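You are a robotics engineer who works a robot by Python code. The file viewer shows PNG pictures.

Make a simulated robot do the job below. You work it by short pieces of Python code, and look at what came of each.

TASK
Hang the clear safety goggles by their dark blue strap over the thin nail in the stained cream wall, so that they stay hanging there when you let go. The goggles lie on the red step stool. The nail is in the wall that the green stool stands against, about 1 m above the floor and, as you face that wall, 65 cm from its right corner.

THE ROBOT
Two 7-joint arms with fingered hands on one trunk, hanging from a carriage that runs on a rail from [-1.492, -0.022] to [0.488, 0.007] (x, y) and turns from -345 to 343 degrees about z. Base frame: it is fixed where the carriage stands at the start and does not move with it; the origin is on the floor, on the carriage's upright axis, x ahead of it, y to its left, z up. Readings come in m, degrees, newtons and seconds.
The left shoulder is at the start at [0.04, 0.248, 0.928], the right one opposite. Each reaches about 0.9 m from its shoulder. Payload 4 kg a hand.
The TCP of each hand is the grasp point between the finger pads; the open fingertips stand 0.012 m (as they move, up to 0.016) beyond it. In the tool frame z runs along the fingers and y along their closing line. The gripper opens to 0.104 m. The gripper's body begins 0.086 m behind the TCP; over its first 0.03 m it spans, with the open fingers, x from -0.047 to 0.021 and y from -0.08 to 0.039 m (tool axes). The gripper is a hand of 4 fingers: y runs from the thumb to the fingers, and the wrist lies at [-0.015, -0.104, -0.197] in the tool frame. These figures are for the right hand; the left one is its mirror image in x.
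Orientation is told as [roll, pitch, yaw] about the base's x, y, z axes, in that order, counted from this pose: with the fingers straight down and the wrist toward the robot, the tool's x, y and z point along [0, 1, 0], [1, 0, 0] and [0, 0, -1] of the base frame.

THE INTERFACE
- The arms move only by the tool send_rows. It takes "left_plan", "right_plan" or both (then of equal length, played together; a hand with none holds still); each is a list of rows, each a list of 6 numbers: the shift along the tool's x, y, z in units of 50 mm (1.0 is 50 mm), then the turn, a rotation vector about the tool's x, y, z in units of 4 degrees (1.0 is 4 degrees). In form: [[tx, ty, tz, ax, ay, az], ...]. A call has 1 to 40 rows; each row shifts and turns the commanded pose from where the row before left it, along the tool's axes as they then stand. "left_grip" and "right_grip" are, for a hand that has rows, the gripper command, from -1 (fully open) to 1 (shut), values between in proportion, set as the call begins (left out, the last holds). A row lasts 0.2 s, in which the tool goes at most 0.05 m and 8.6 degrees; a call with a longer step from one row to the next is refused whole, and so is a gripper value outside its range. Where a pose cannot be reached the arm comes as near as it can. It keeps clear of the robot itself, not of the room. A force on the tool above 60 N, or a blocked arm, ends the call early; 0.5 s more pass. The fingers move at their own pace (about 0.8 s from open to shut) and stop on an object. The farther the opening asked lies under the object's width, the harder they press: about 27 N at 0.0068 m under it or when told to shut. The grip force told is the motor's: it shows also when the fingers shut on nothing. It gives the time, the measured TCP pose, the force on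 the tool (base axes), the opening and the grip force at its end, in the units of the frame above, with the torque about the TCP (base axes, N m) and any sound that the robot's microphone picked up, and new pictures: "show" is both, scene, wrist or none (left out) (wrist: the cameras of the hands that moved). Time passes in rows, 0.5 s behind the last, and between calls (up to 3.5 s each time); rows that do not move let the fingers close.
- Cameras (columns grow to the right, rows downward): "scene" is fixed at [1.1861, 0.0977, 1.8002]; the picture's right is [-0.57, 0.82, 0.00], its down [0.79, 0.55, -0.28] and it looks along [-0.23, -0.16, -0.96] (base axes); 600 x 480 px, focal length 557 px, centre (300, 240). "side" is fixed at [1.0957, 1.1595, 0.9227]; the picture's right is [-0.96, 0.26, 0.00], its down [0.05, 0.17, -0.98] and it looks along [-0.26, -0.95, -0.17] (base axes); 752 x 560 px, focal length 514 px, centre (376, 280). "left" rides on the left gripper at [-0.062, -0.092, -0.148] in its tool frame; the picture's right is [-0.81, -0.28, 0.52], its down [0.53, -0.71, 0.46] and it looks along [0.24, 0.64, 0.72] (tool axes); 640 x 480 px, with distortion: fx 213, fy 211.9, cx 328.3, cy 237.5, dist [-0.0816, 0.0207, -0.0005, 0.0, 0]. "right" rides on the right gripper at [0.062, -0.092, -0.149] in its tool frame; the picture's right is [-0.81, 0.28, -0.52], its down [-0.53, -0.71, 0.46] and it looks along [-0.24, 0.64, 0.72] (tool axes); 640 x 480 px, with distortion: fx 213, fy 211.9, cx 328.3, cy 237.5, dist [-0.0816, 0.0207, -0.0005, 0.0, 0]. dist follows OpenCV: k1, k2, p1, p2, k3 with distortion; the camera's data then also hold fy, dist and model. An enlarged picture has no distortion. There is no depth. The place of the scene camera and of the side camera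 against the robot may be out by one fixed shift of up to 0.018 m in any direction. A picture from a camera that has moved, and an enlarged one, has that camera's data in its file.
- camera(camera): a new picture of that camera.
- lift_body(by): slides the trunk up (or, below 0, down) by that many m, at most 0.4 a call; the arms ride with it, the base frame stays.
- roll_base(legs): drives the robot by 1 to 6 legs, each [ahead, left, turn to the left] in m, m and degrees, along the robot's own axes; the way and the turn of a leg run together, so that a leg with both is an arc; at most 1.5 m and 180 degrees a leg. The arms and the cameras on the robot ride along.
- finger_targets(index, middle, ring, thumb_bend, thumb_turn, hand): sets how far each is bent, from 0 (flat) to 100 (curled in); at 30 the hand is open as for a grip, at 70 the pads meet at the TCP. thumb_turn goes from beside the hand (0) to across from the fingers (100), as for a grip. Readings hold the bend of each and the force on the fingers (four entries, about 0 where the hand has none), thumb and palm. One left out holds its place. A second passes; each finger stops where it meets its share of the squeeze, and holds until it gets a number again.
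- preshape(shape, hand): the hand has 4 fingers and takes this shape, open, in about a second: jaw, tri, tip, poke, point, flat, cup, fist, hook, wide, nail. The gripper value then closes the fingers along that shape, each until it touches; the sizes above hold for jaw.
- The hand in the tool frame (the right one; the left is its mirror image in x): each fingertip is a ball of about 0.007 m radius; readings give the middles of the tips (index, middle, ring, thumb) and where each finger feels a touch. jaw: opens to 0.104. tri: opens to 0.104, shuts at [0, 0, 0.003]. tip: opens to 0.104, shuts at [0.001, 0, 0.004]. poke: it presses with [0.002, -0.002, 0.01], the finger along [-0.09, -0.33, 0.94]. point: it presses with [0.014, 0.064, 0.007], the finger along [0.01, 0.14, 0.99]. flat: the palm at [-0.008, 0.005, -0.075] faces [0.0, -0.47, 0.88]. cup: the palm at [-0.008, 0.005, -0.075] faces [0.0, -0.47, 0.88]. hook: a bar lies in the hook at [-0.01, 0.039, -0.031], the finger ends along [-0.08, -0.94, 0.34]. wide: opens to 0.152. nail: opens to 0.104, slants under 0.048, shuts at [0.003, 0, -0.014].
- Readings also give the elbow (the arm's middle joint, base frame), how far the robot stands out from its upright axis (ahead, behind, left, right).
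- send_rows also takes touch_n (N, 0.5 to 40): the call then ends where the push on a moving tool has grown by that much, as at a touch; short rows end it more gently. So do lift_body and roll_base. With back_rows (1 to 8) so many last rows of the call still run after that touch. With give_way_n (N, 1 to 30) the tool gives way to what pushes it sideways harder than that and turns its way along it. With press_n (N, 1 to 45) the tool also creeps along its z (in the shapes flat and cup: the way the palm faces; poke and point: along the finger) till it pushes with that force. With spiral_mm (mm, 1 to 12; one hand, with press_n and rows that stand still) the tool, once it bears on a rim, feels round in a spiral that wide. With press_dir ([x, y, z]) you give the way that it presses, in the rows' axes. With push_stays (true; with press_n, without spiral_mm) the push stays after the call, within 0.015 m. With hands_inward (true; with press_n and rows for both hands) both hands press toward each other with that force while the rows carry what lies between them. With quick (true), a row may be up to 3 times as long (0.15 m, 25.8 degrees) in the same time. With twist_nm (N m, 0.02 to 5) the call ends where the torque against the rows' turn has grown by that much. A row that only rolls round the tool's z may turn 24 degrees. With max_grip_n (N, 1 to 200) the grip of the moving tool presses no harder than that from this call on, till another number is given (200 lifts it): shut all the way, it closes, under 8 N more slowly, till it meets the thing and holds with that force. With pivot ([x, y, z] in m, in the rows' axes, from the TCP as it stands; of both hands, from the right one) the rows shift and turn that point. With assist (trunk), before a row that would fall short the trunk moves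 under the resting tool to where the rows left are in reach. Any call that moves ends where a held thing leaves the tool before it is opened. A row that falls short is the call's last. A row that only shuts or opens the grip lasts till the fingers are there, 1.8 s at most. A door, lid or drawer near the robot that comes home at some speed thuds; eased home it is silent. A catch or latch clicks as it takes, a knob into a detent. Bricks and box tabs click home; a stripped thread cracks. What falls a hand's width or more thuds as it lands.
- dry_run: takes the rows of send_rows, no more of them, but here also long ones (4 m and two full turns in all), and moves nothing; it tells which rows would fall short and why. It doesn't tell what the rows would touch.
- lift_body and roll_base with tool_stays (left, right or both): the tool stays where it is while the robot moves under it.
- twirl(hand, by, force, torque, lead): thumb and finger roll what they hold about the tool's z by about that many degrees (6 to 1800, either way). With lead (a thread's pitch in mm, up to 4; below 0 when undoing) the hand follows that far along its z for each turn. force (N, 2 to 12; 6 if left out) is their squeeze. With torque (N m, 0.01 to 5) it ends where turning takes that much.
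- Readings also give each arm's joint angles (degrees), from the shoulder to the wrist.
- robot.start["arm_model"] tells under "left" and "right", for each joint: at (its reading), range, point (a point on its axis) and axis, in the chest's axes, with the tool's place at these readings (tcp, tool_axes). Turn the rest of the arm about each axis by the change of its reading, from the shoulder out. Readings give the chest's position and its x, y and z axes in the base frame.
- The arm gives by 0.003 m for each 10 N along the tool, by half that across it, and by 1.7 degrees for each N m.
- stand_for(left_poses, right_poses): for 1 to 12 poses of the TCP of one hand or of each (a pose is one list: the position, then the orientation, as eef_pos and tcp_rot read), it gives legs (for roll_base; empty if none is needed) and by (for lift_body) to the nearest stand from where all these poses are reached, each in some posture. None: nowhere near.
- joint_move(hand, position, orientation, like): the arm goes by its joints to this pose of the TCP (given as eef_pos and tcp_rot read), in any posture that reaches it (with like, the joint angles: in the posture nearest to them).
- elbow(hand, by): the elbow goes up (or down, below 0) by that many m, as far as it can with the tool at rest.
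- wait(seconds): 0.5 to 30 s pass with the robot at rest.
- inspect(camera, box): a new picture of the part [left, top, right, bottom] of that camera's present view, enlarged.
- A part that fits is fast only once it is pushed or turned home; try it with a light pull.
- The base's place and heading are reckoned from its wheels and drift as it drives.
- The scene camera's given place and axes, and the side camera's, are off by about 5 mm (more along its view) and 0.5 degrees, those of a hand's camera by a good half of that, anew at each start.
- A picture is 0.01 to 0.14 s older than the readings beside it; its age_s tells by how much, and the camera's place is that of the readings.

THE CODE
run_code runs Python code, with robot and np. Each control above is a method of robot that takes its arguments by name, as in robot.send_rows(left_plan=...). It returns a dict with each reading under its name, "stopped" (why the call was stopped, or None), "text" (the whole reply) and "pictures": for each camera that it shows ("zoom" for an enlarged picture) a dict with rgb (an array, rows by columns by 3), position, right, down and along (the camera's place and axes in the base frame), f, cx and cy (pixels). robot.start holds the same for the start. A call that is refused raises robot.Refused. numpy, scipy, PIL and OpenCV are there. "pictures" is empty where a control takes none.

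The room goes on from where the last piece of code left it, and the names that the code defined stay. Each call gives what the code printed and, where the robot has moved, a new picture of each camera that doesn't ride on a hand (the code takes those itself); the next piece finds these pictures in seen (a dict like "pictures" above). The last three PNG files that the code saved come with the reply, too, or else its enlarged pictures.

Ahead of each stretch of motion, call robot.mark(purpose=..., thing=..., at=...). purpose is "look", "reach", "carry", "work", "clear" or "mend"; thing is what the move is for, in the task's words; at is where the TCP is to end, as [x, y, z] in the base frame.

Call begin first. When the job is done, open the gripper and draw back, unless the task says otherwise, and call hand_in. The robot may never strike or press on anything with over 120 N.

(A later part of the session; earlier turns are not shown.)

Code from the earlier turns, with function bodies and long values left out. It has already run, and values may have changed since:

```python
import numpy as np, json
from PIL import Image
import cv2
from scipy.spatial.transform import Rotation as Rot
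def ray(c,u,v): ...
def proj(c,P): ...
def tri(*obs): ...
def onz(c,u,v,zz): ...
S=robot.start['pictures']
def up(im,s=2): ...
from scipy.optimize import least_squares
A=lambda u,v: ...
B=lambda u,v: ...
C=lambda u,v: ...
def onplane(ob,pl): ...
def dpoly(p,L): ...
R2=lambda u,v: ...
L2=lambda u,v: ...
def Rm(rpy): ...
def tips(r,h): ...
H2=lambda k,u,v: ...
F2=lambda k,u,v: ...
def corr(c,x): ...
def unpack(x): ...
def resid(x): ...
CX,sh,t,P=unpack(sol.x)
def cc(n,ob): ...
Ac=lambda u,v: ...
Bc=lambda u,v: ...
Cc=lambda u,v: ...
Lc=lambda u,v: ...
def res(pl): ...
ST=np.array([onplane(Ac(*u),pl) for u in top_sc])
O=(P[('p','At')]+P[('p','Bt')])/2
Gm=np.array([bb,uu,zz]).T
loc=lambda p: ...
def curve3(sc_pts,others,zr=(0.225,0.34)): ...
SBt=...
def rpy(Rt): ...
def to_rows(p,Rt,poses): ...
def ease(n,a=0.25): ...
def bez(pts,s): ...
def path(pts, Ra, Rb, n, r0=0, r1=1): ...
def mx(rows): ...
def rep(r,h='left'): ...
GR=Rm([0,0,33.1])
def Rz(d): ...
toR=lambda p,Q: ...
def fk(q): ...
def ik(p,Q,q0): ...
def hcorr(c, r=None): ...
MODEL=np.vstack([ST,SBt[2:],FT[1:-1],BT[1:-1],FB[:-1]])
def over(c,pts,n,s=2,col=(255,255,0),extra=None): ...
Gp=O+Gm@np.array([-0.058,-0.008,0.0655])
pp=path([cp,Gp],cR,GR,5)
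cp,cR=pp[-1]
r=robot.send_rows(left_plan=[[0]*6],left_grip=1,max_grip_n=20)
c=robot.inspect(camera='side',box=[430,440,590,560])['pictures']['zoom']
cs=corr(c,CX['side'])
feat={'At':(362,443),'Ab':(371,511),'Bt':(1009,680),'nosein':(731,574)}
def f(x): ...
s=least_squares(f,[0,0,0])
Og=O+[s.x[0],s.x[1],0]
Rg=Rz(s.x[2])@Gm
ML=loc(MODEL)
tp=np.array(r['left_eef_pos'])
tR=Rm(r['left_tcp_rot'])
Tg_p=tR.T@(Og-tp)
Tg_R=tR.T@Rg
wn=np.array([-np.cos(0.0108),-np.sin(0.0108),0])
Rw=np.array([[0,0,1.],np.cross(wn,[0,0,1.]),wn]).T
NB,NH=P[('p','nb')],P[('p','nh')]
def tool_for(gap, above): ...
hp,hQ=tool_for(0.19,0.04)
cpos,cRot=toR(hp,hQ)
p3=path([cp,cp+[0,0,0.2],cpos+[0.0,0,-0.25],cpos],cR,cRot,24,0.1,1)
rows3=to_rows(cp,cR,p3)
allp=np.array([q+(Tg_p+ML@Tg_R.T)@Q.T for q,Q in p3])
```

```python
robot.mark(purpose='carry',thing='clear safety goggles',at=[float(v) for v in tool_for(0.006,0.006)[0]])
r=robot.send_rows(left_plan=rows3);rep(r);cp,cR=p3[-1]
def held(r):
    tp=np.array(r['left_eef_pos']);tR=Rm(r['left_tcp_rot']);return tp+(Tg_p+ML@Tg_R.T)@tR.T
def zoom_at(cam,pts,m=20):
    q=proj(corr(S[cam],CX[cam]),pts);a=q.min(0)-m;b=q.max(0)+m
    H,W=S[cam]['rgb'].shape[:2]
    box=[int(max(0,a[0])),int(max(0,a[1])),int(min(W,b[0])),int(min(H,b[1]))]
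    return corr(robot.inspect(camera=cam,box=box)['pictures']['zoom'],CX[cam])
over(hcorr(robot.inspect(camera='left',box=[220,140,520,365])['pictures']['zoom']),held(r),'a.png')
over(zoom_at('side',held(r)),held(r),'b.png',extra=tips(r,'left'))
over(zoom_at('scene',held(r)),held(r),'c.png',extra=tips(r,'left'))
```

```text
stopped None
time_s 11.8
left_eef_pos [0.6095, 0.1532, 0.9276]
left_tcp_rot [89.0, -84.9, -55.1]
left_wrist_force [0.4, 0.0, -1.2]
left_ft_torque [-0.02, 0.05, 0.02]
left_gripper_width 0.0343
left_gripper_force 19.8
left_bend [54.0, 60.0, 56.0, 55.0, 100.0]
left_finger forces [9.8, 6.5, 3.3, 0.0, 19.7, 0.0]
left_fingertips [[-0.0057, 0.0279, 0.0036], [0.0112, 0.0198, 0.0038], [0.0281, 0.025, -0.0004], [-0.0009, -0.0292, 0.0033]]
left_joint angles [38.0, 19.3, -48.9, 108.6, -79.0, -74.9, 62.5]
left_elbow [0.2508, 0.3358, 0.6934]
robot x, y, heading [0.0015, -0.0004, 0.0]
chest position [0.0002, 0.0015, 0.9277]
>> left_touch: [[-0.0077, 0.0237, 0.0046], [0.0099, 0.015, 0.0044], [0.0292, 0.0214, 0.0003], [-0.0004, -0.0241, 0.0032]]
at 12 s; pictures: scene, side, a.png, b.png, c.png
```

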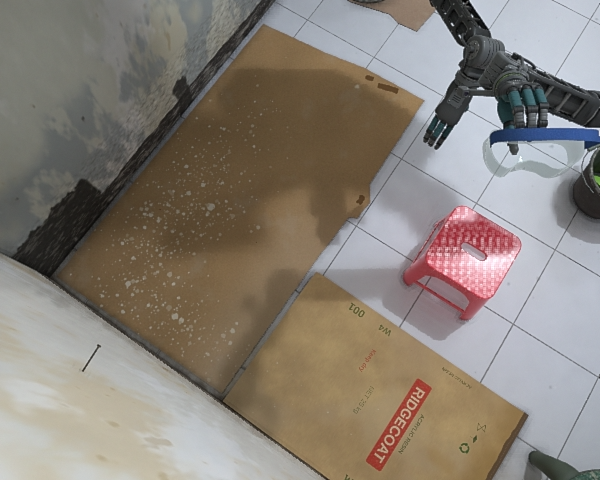

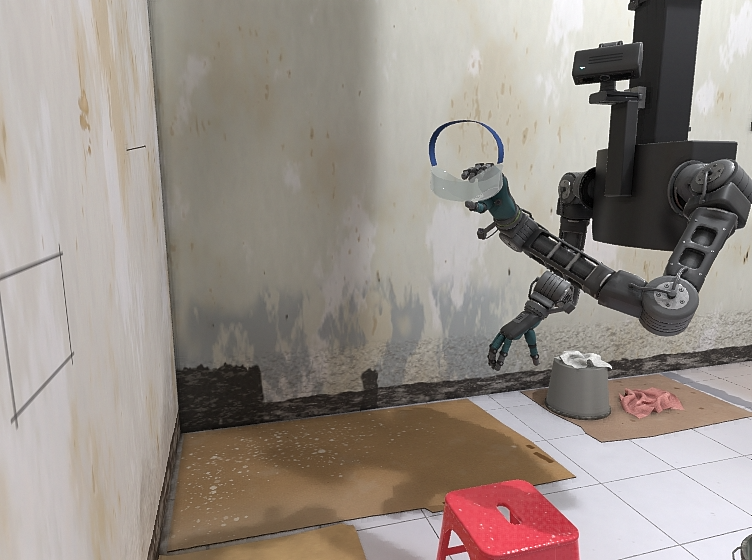

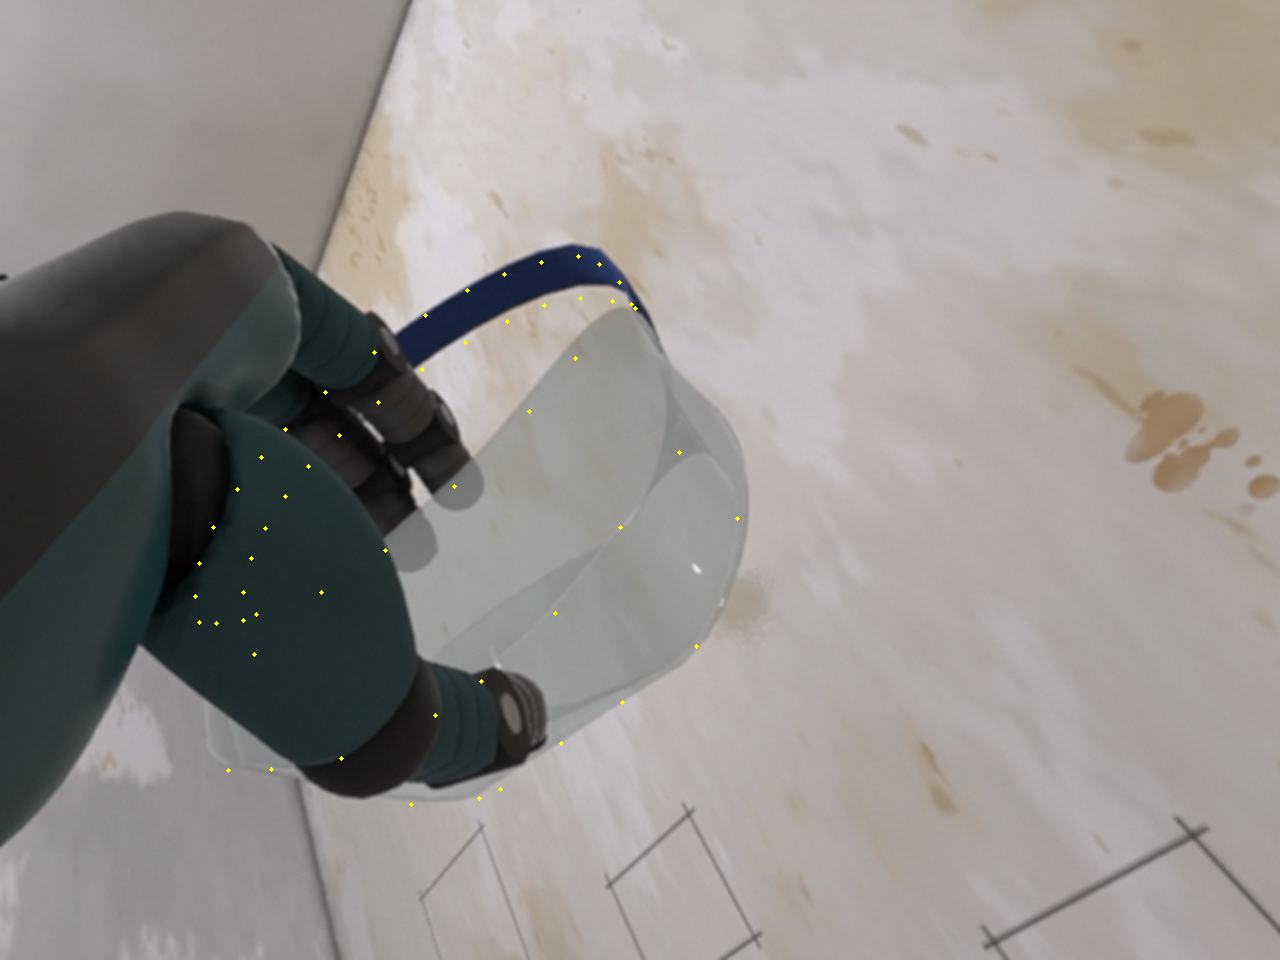

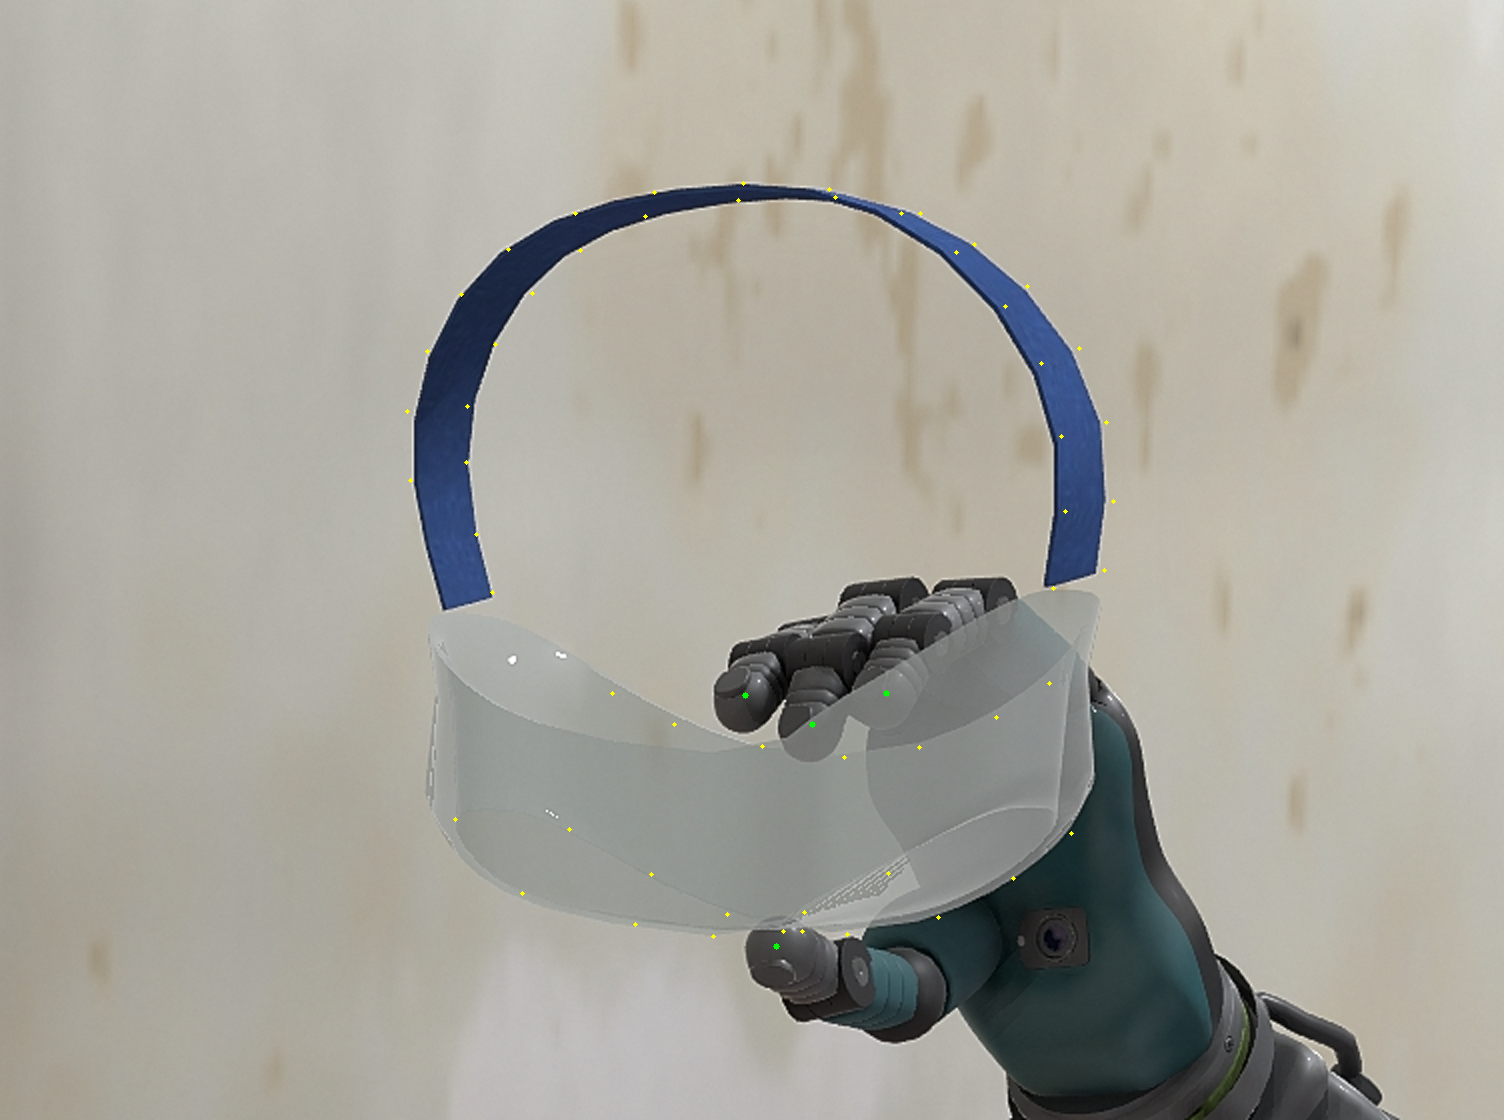

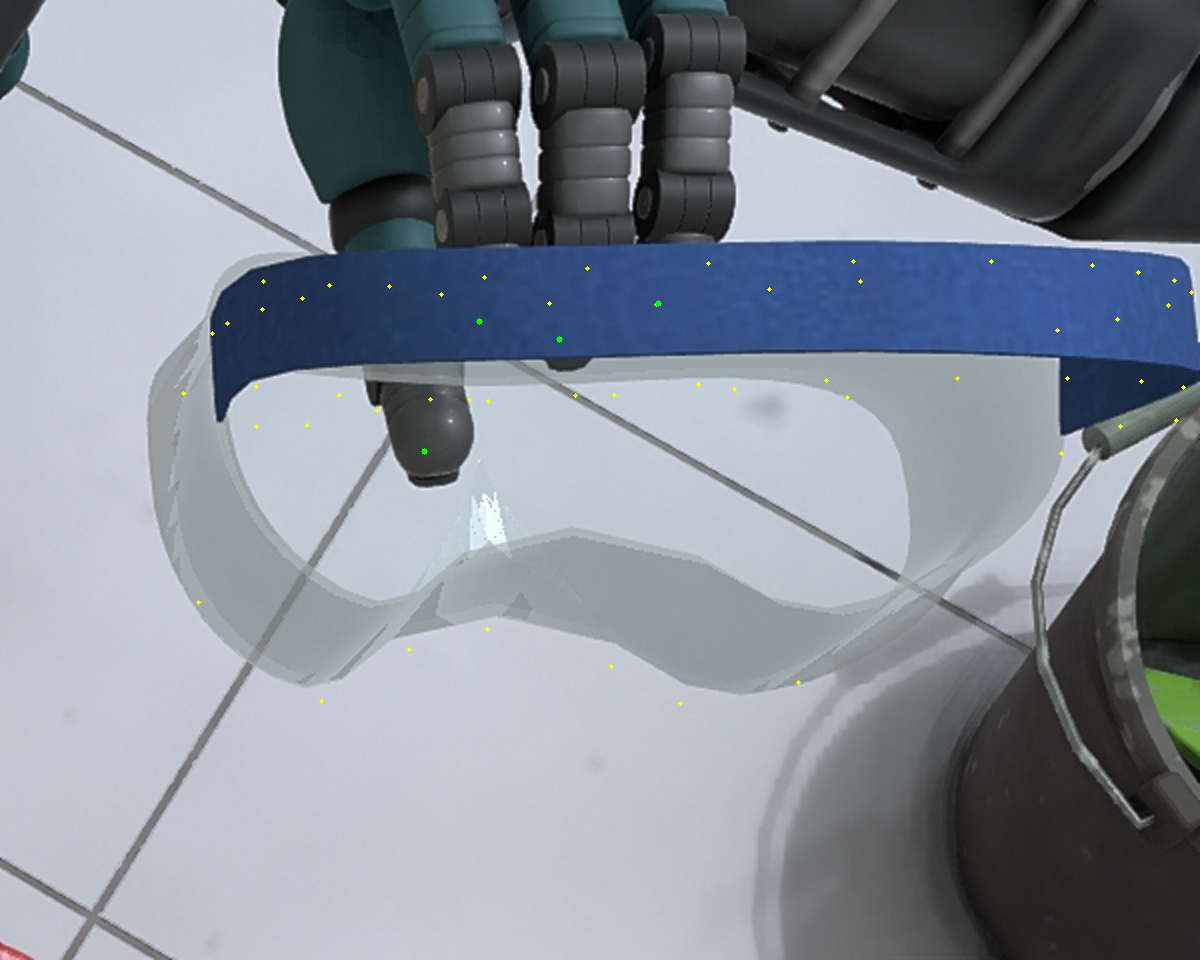

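```python
r=robot.roll_base(legs=[[0.4685,0.0068,0],[0,0,-33]]);rep(r);print(r['text'][:200])
nailpts=np.array([NB,NH])
hc=hcorr(robot.inspect(camera='left',box=[220,140,520,365])['pictures']['zoom'])
over(hc,held(r),'a.png',extra=nailpts)
zs=zoom_at('side',np.vstack([held(r),nailpts]),12);over(zs,held(r),'b.png',extra=np.vstack([tips(r,'left'),nailpts]))
zc=zoom_at('scene',np.vstack([held(r),nailpts]),12);over(zc,held(r),'c.png',extra=np.vstack([tips(r,'left'),nailpts]))
```

```text
stopped None
time_s 16.3
left_eef_pos [1.0609, -0.1887, 0.9285]
left_tcp_rot [88.5, -84.9, -87.3]
left_wrist_force [0.3, 1.1, -1.5]
left_ft_torque [-0.02, -0.02, 0.02]
left_gripper_width 0.0342
left_gripper_force 20.1
left_bend [54.0, 60.0, 57.0, 55.0, 100.0]
left_finger forces [8.5, 6.5, 2.5, 0.0, 19.1, 0.0]
left_fingertips [[-0.0046, 0.0276, 0.0037], [0.0112, 0.0198, 0.0038], [0.0272, 0.0253, -0.0005], [-0.0015, -0.0281, 0.0028]]
left_joint angles [37.9, 19.5, -48.8, 108.8, -78.8, -74.7, 62.8]
left_elbow [0.8542, 0.1585, 0.6919]
robot x, y, heading [0.4599, 0.007, -32.2]
chest position [0.4646, 0.0072, 0.9266]
>> left_touch: [[-0.0068, 0.0246, 0.0038], [0.0112, 0.0148, 0.0038], [0.028, 0.0202, 0.0001], [-0.0002, -0.0238, 0.0035]]
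time_s: 16.3
left_eef_pos: [1.0609, -0.1887, 0.9285]
left_tcp_rot: [88.5, -84.9, -87.3]
left_wrist_force: [0.3, 1.1, -1.5]
left_ft_torque: [-0.02, -0.02, 0.02]
left_gripper_width: 0.0342
left_gripper_
at 16 s; pictures: scene, side, a.png, b.png, c.png
```

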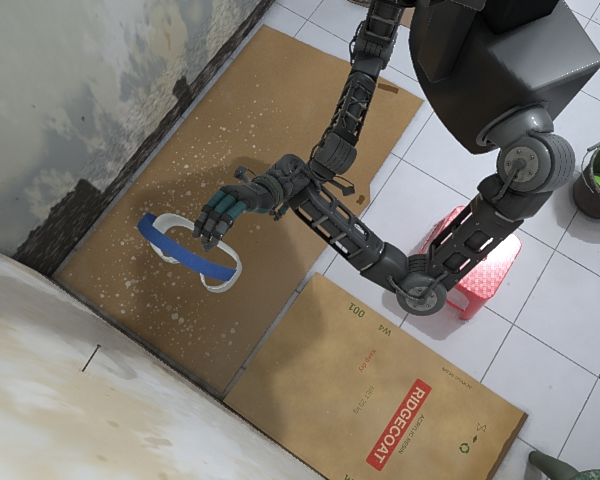

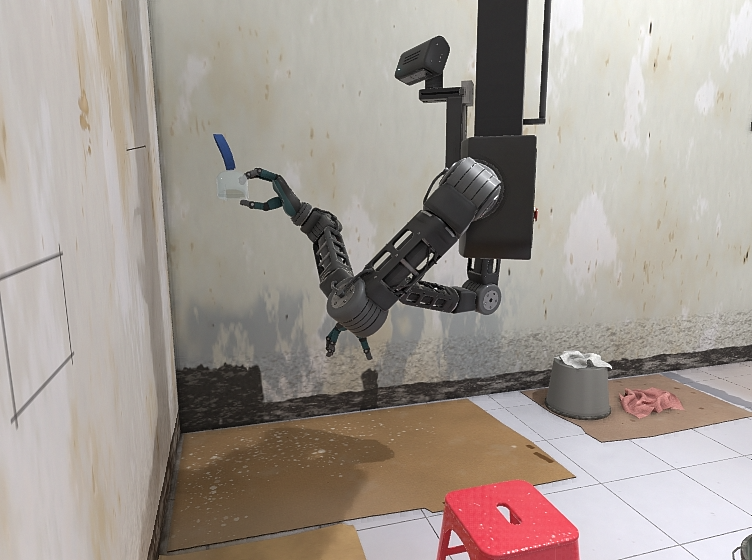

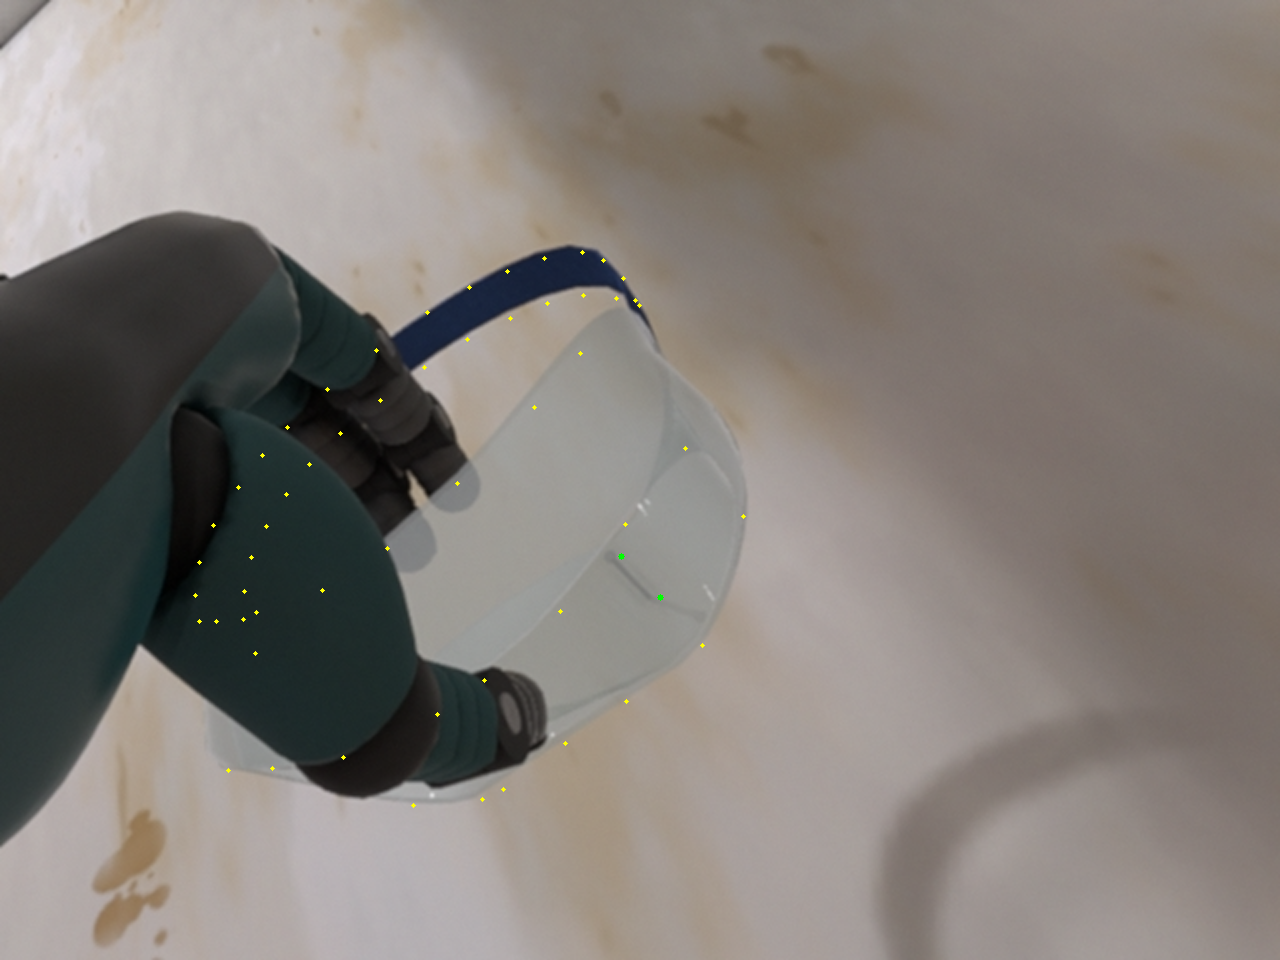

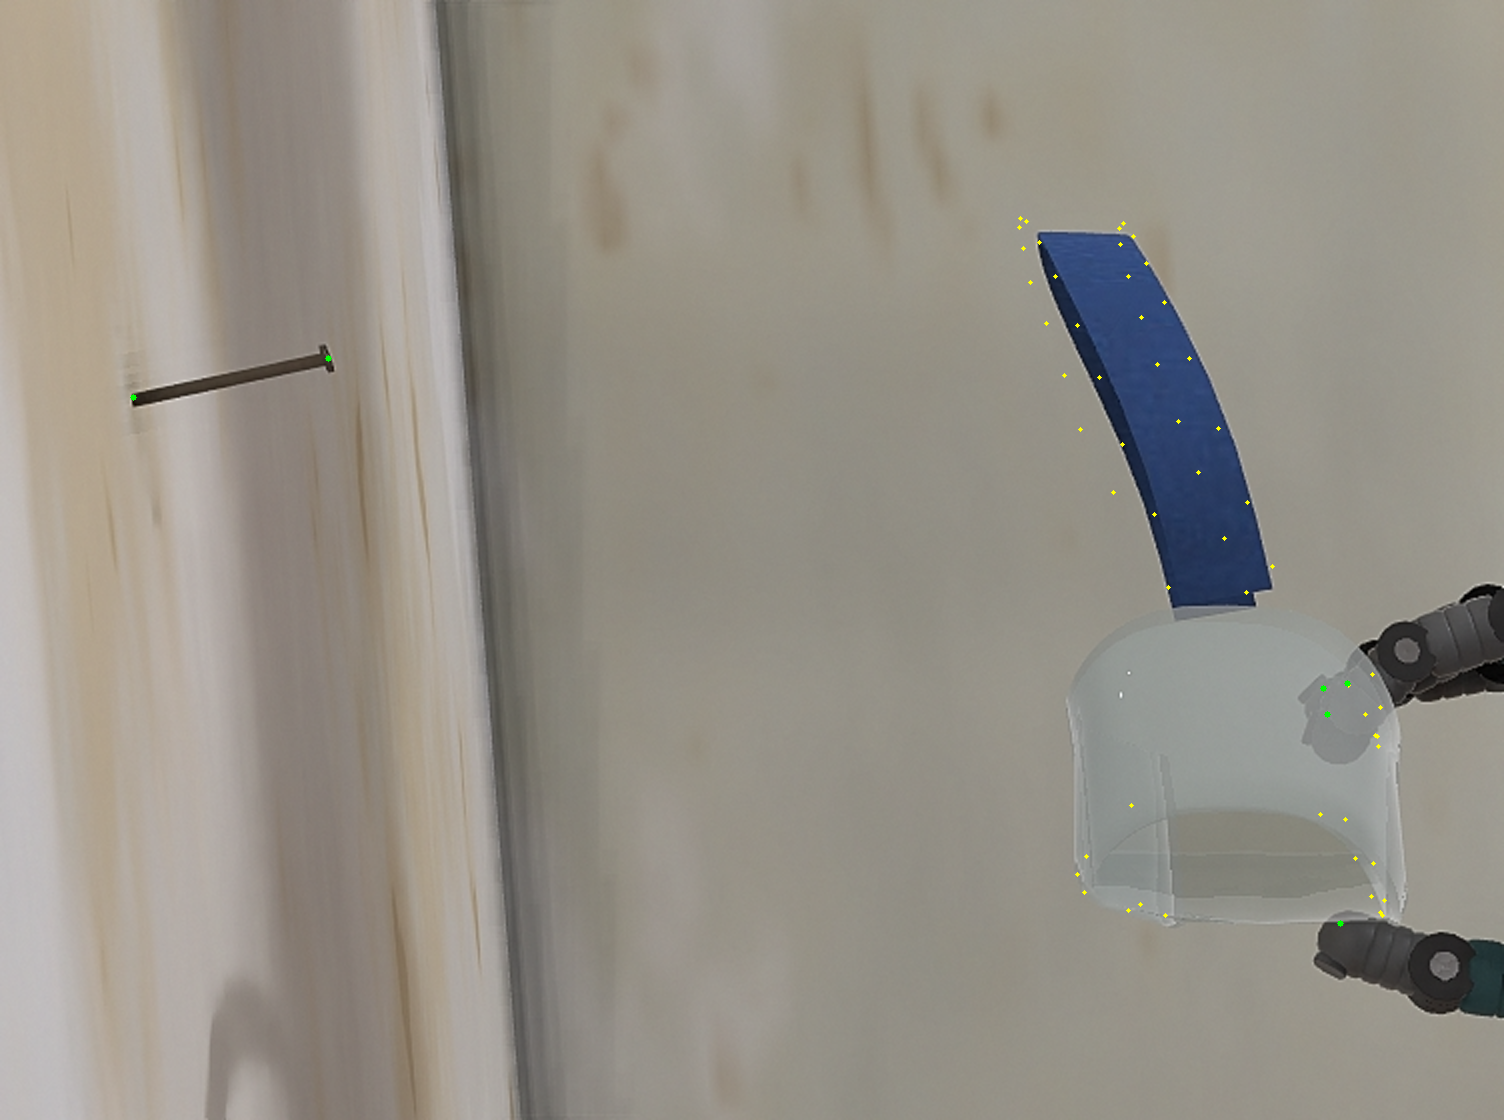

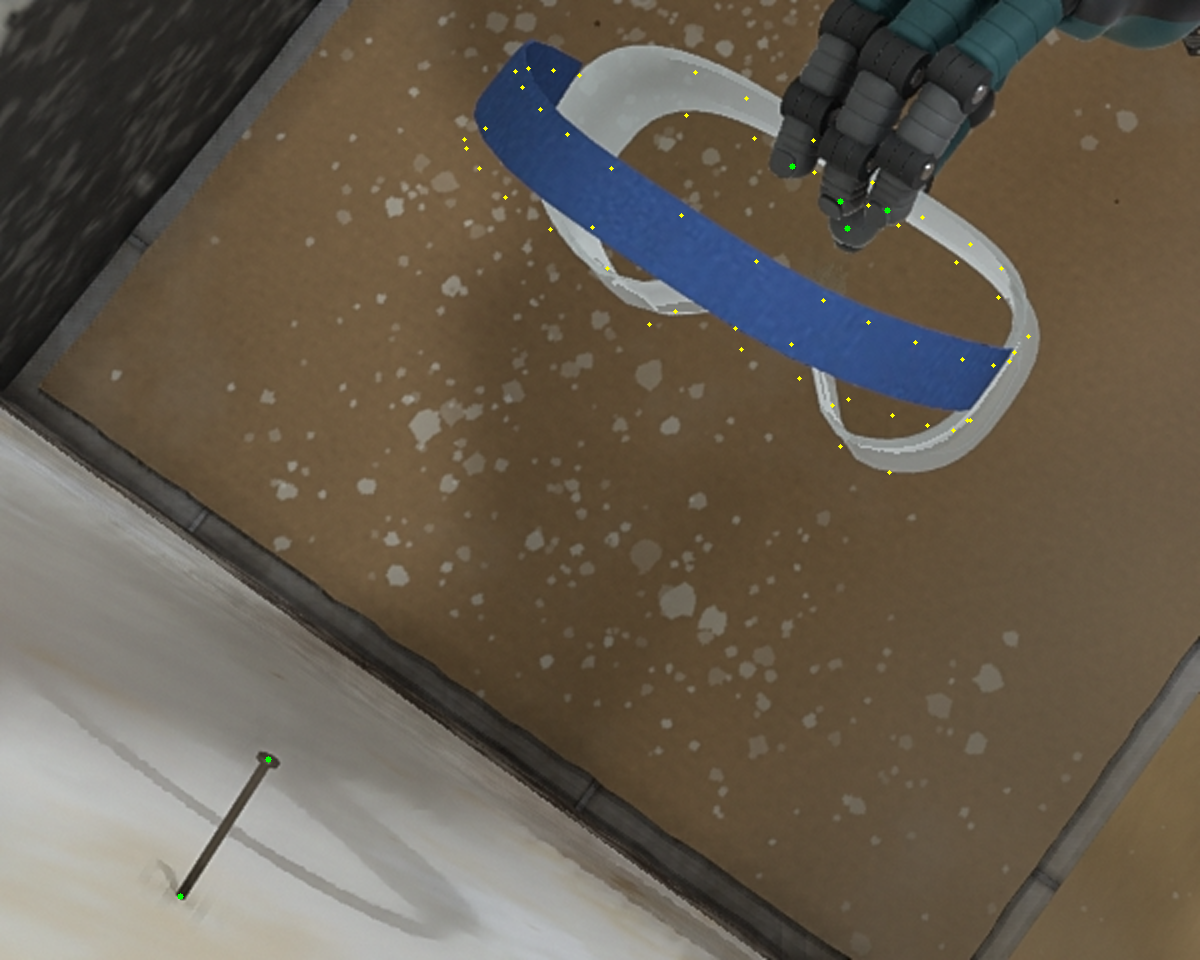

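```python
from scipy.optimize import minimize
SL_top=loc(ST);SL_bot=loc(SBt[2:])
# symmetric strap mesh in the goggle frame
def resamp(L,n=40):
    s=np.r_[0,np.cumsum(np.linalg.norm(np.diff(L,axis=0),axis=1))];t=np.linspace(0,s[-1],n)
    return np.stack([np.interp(t,s,L[:,i]) for i in range(3)],1)
Tt=resamp(SL_top);Bt_=resamp(np.vstack([[-0.0047,-0.0765,0.026],[0.010,-0.0803,0.0215],SL_bot]))
sym=lambda L:(L+L[::-1]*[1,-1,1])/2
Tt,Bt_=sym(Tt),sym(Bt_)
def bluemask(c):
    a=c['rgb'].astype(float);return ((a[...,2]>a[...,0]*1.35+5)&(a[...,2]>a[...,1]*1.2)).astype(np.float32)
def render(c,o,Rr):
    t=proj(c,o+Tt@Rr.T);b=proj(c,o+Bt_@Rr.T);m=np.zeros(c['rgb'].shape[:2],np.uint8)
    for i in range(len(t)-1): cv2.fillConvexPoly(m,np.round((np.array([t[i],t[i+1],b[i+1],b[i]])-.5)*16).astype(np.int32),255,cv2.LINE_AA,4)
    return m.astype(np.float32)/255
def fitpose(cs,o,Rr,rot=True):
    ms=[cv2.GaussianBlur(bluemask(c),(0,0),3) for c in cs]
    def g(x): return o+x[:3]*1e-3,Rot.from_rotvec(np.radians(x[3:6])).as_matrix()@Rr
    def f(x):
        return np.concatenate([(cv2.GaussianBlur(render(c,*g(x)),(0,0),3)-m)[::3,::3].ravel() for c,m in zip(cs,ms)]+[x[3:]*(0.3 if rot else 30)])
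    def J(x):
        return np.stack([(f(x+d)-f(x-d))/0.6 for d in np.eye(6)*.3],1)
    s=least_squares(f,np.zeros(6),jac=J,max_nfev=25);return s.x,g(s.x)
tp=np.array(r['left_eef_pos']);tR=Rm(r['left_tcp_rot'])
x,(og,Rgw)=fitpose([zs,zc],tp+tR@Tg_p,tR@Tg_R);print(x,og,Rgw)
over(zs,og+np.vstack([Tt,Bt_,ML[33:]])@Rgw.T,'b.png');over(zc,og+np.vstack([Tt,Bt_,ML[33:]])@Rgw.T,'c.png')
print('gap of strap',((og+Bt_@Rgw.T-NB)@wn).min(),'apex',og+Rgw@[0.079,0,0.01])
```

```text
[-3.9616 -4.0108 -2.0539 -1.2877 -0.2918 -0.3295] [ 1.1222 -0.1813  0.9775] [[-0.0027 -0.0152 -0.9999]
 [ 0.023   0.9996 -0.0153]
 [ 0.9997 -0.023  -0.0024]]
gap of strap 0.1951547202061969 apex [ 1.112  -0.1796  1.0565]
at 16 s; pictures: b.png, c.png
```

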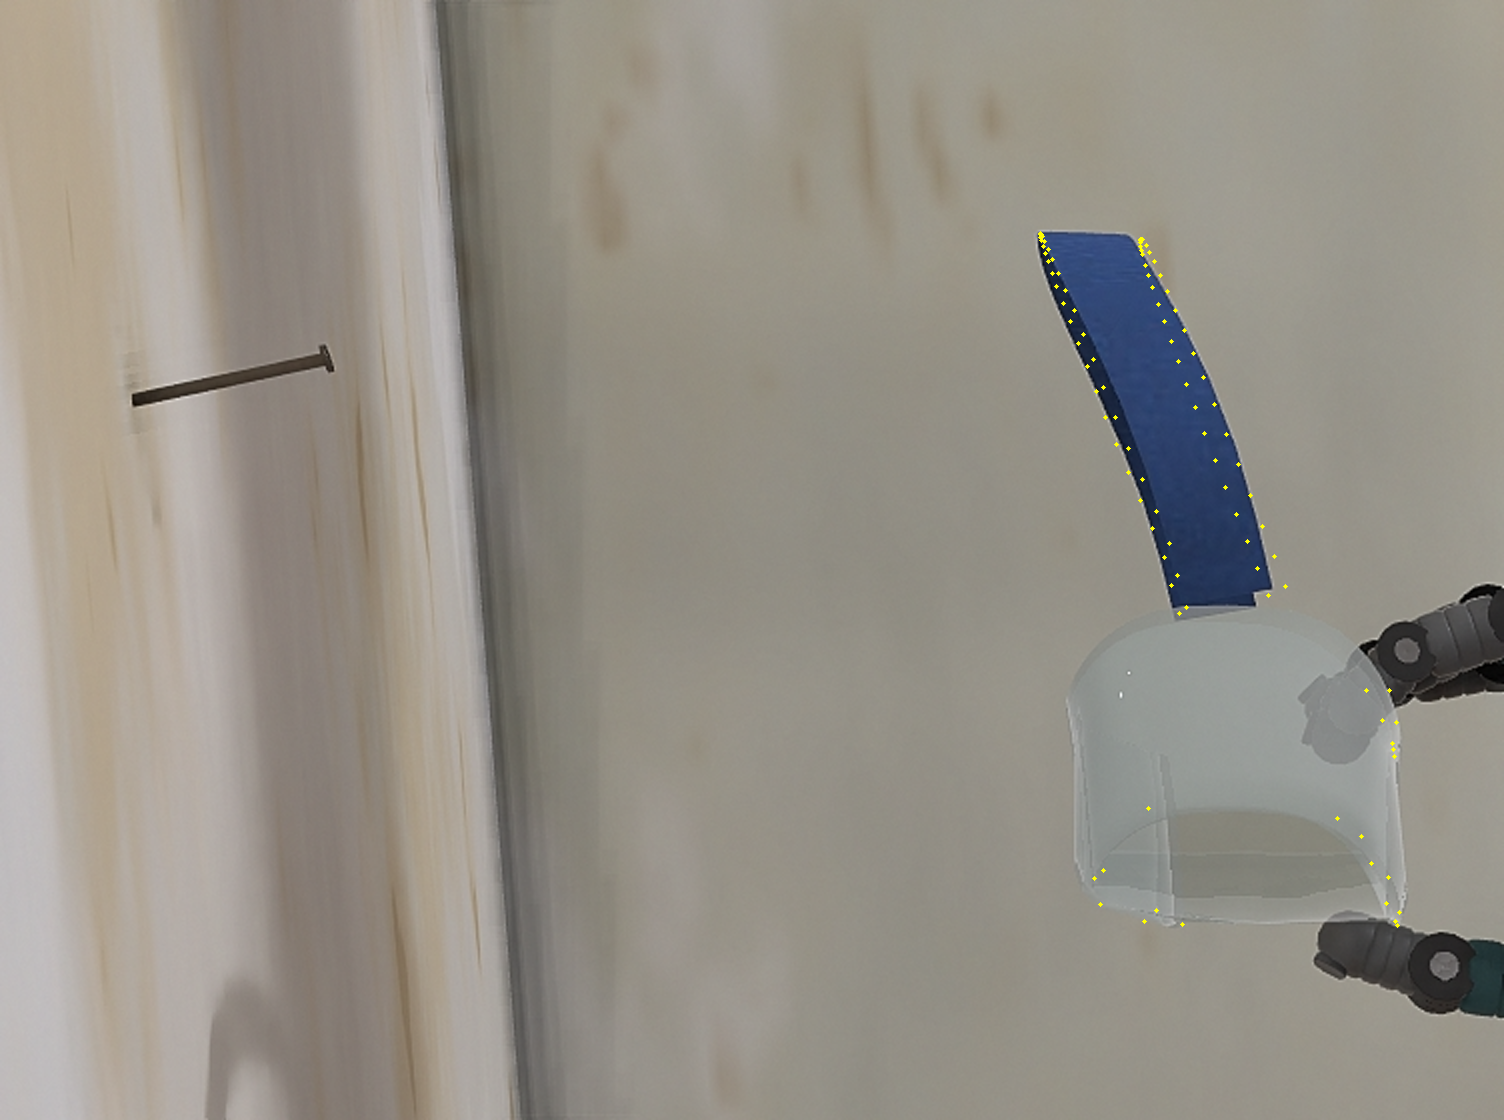

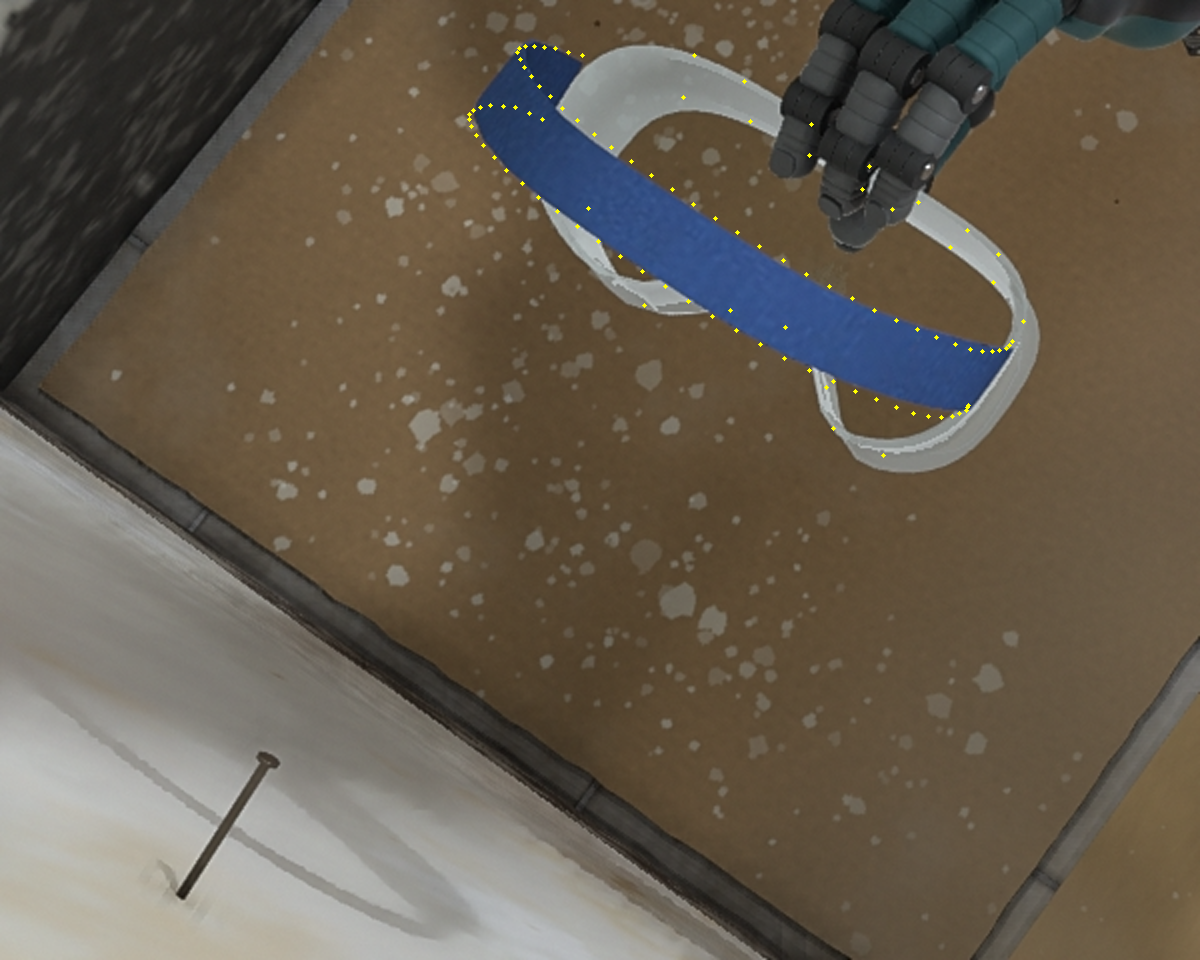

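```python
tp=np.array(r['left_eef_pos']);tR=Rm(r['left_tcp_rot'])
apex=og+Rgw@[0.079,0,0.01]
d=np.array([0.188,-0.1848-apex[1],NB[2]+0.021-apex[2]]);print(d)
robot.mark(purpose='carry',thing='clear safety goggles',at=[float(v) for v in tp+d+[0.002,0,-0.013]])
p4=path([tp,tp+[0.12,d[1],0],tp+[d[0],d[1],0],tp+d],tR,tR,11)
rows4=to_rows(tp,tR,p4);print(mx(rows4))
for q,Q in p4[-5:]: print(q-tp,'gap',0.195-(q-tp)[0],'above',apex[2]+(q-tp)[2]-NB[2])
dr=robot.dry_run(left_plan=rows4)['text'];print(dr)
if 'every row is in reach' in dr:
    r=robot.send_rows(left_plan=rows4);rep(r)
    og2=og+d;pts=og2+ML@Rgw.T
    zs=zoom_at('side',np.vstack([pts,nailpts]),14);zc=zoom_at('scene',np.vstack([pts,nailpts]),12)
    x,(og2,Rgw2)=fitpose([zs,zc],og2,Rgw);print(x,og2)
    print('gap of strap',((og2+Bt_@Rgw2.T-NB)@wn).min(),'apex',og2+Rgw2@[0.079,0,0.01]-NB)
    Image.fromarray(up(zs['rgb'])).save('b.png');Image.fromarray(up(zc['rgb'])).save('c.png')
    hc=hcorr(robot.inspect(camera='left',box=[260,150,440,285])['pictures']['zoom']);Image.fromarray(up(hc['rgb'])).save('a.png')
```

```text
[ 0.188  -0.0052 -0.0176]
(11, np.float64(0.021347024080433652), np.float64(1.4365016576483363e-14))
[ 0.1286 -0.0043 -0.0016] gap 0.06643036019832976 above 0.03702441640306242
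[ 0.1499 -0.0047 -0.0031] gap 0.04514266402284822 above 0.03551826306560102
[ 0.1707 -0.005  -0.0062] gap 0.024257133162111033 above 0.03241992821643258
[ 0.1855 -0.0052 -0.0123] gap 0.009519543523244633 above 0.02626322312169016
[ 0.188  -0.0052 -0.0176] gap 0.007000000000000062 above 0.020999999999999908
every row is in reach
left fingertips at the last pose, as now bent (base frame): [[1.253, -0.201, 0.938], [1.252, -0.184, 0.931], [1.248, -0.169, 0.938], [1.251, -0.192, 0.882]]
stopped None
time_s 19.0
left_eef_pos [1.2486, -0.1949, 0.9107]
left_tcp_rot [89.0, -84.9, -87.7]
left_wrist_force [-0.1, 0.0, -0.9]
left_ft_torque [0.0, 0.03, -0.01]
left_gripper_width 0.0342
left_gripper_force 19.5
left_bend [54.0, 60.0, 57.0, 55.0, 100.0]
left_finger forces [8.5, 6.6, 2.8, 0.0, 19.0, 0.1]
left_fingertips [[-0.0046, 0.0276, 0.0037], [0.0112, 0.0198, 0.0038], [0.0272, 0.0253, -0.0005], [-0.0015, -0.0281, 0.0028]]
left_joint angles [50.7, 19.8, -44.6, 75.3, -78.9, -61.5, 87.7]
left_elbow [0.8964, 0.1365, 0.745]
robot x, y, heading [0.4599, 0.007, -32.3]
chest position [0.464, 0.0079, 0.9273]
>> left_touch: [[-0.0078, 0.0248, 0.0045], [0.0116, 0.0151, 0.0042], [0.0281, 0.0194, 0.0004], [0.0002, -0.0245, 0.0026]]
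[-1.3319 -1.7633 -1.0916  0.9439  1.5782  0.4759] [ 1.3089 -0.1882  0.9588]
gap of strap 0.006370234813289549 apex [-0.0179 -0.0034  0.0202]
at 19 s; pictures: scene, side, b.png, c.png, a.png
```

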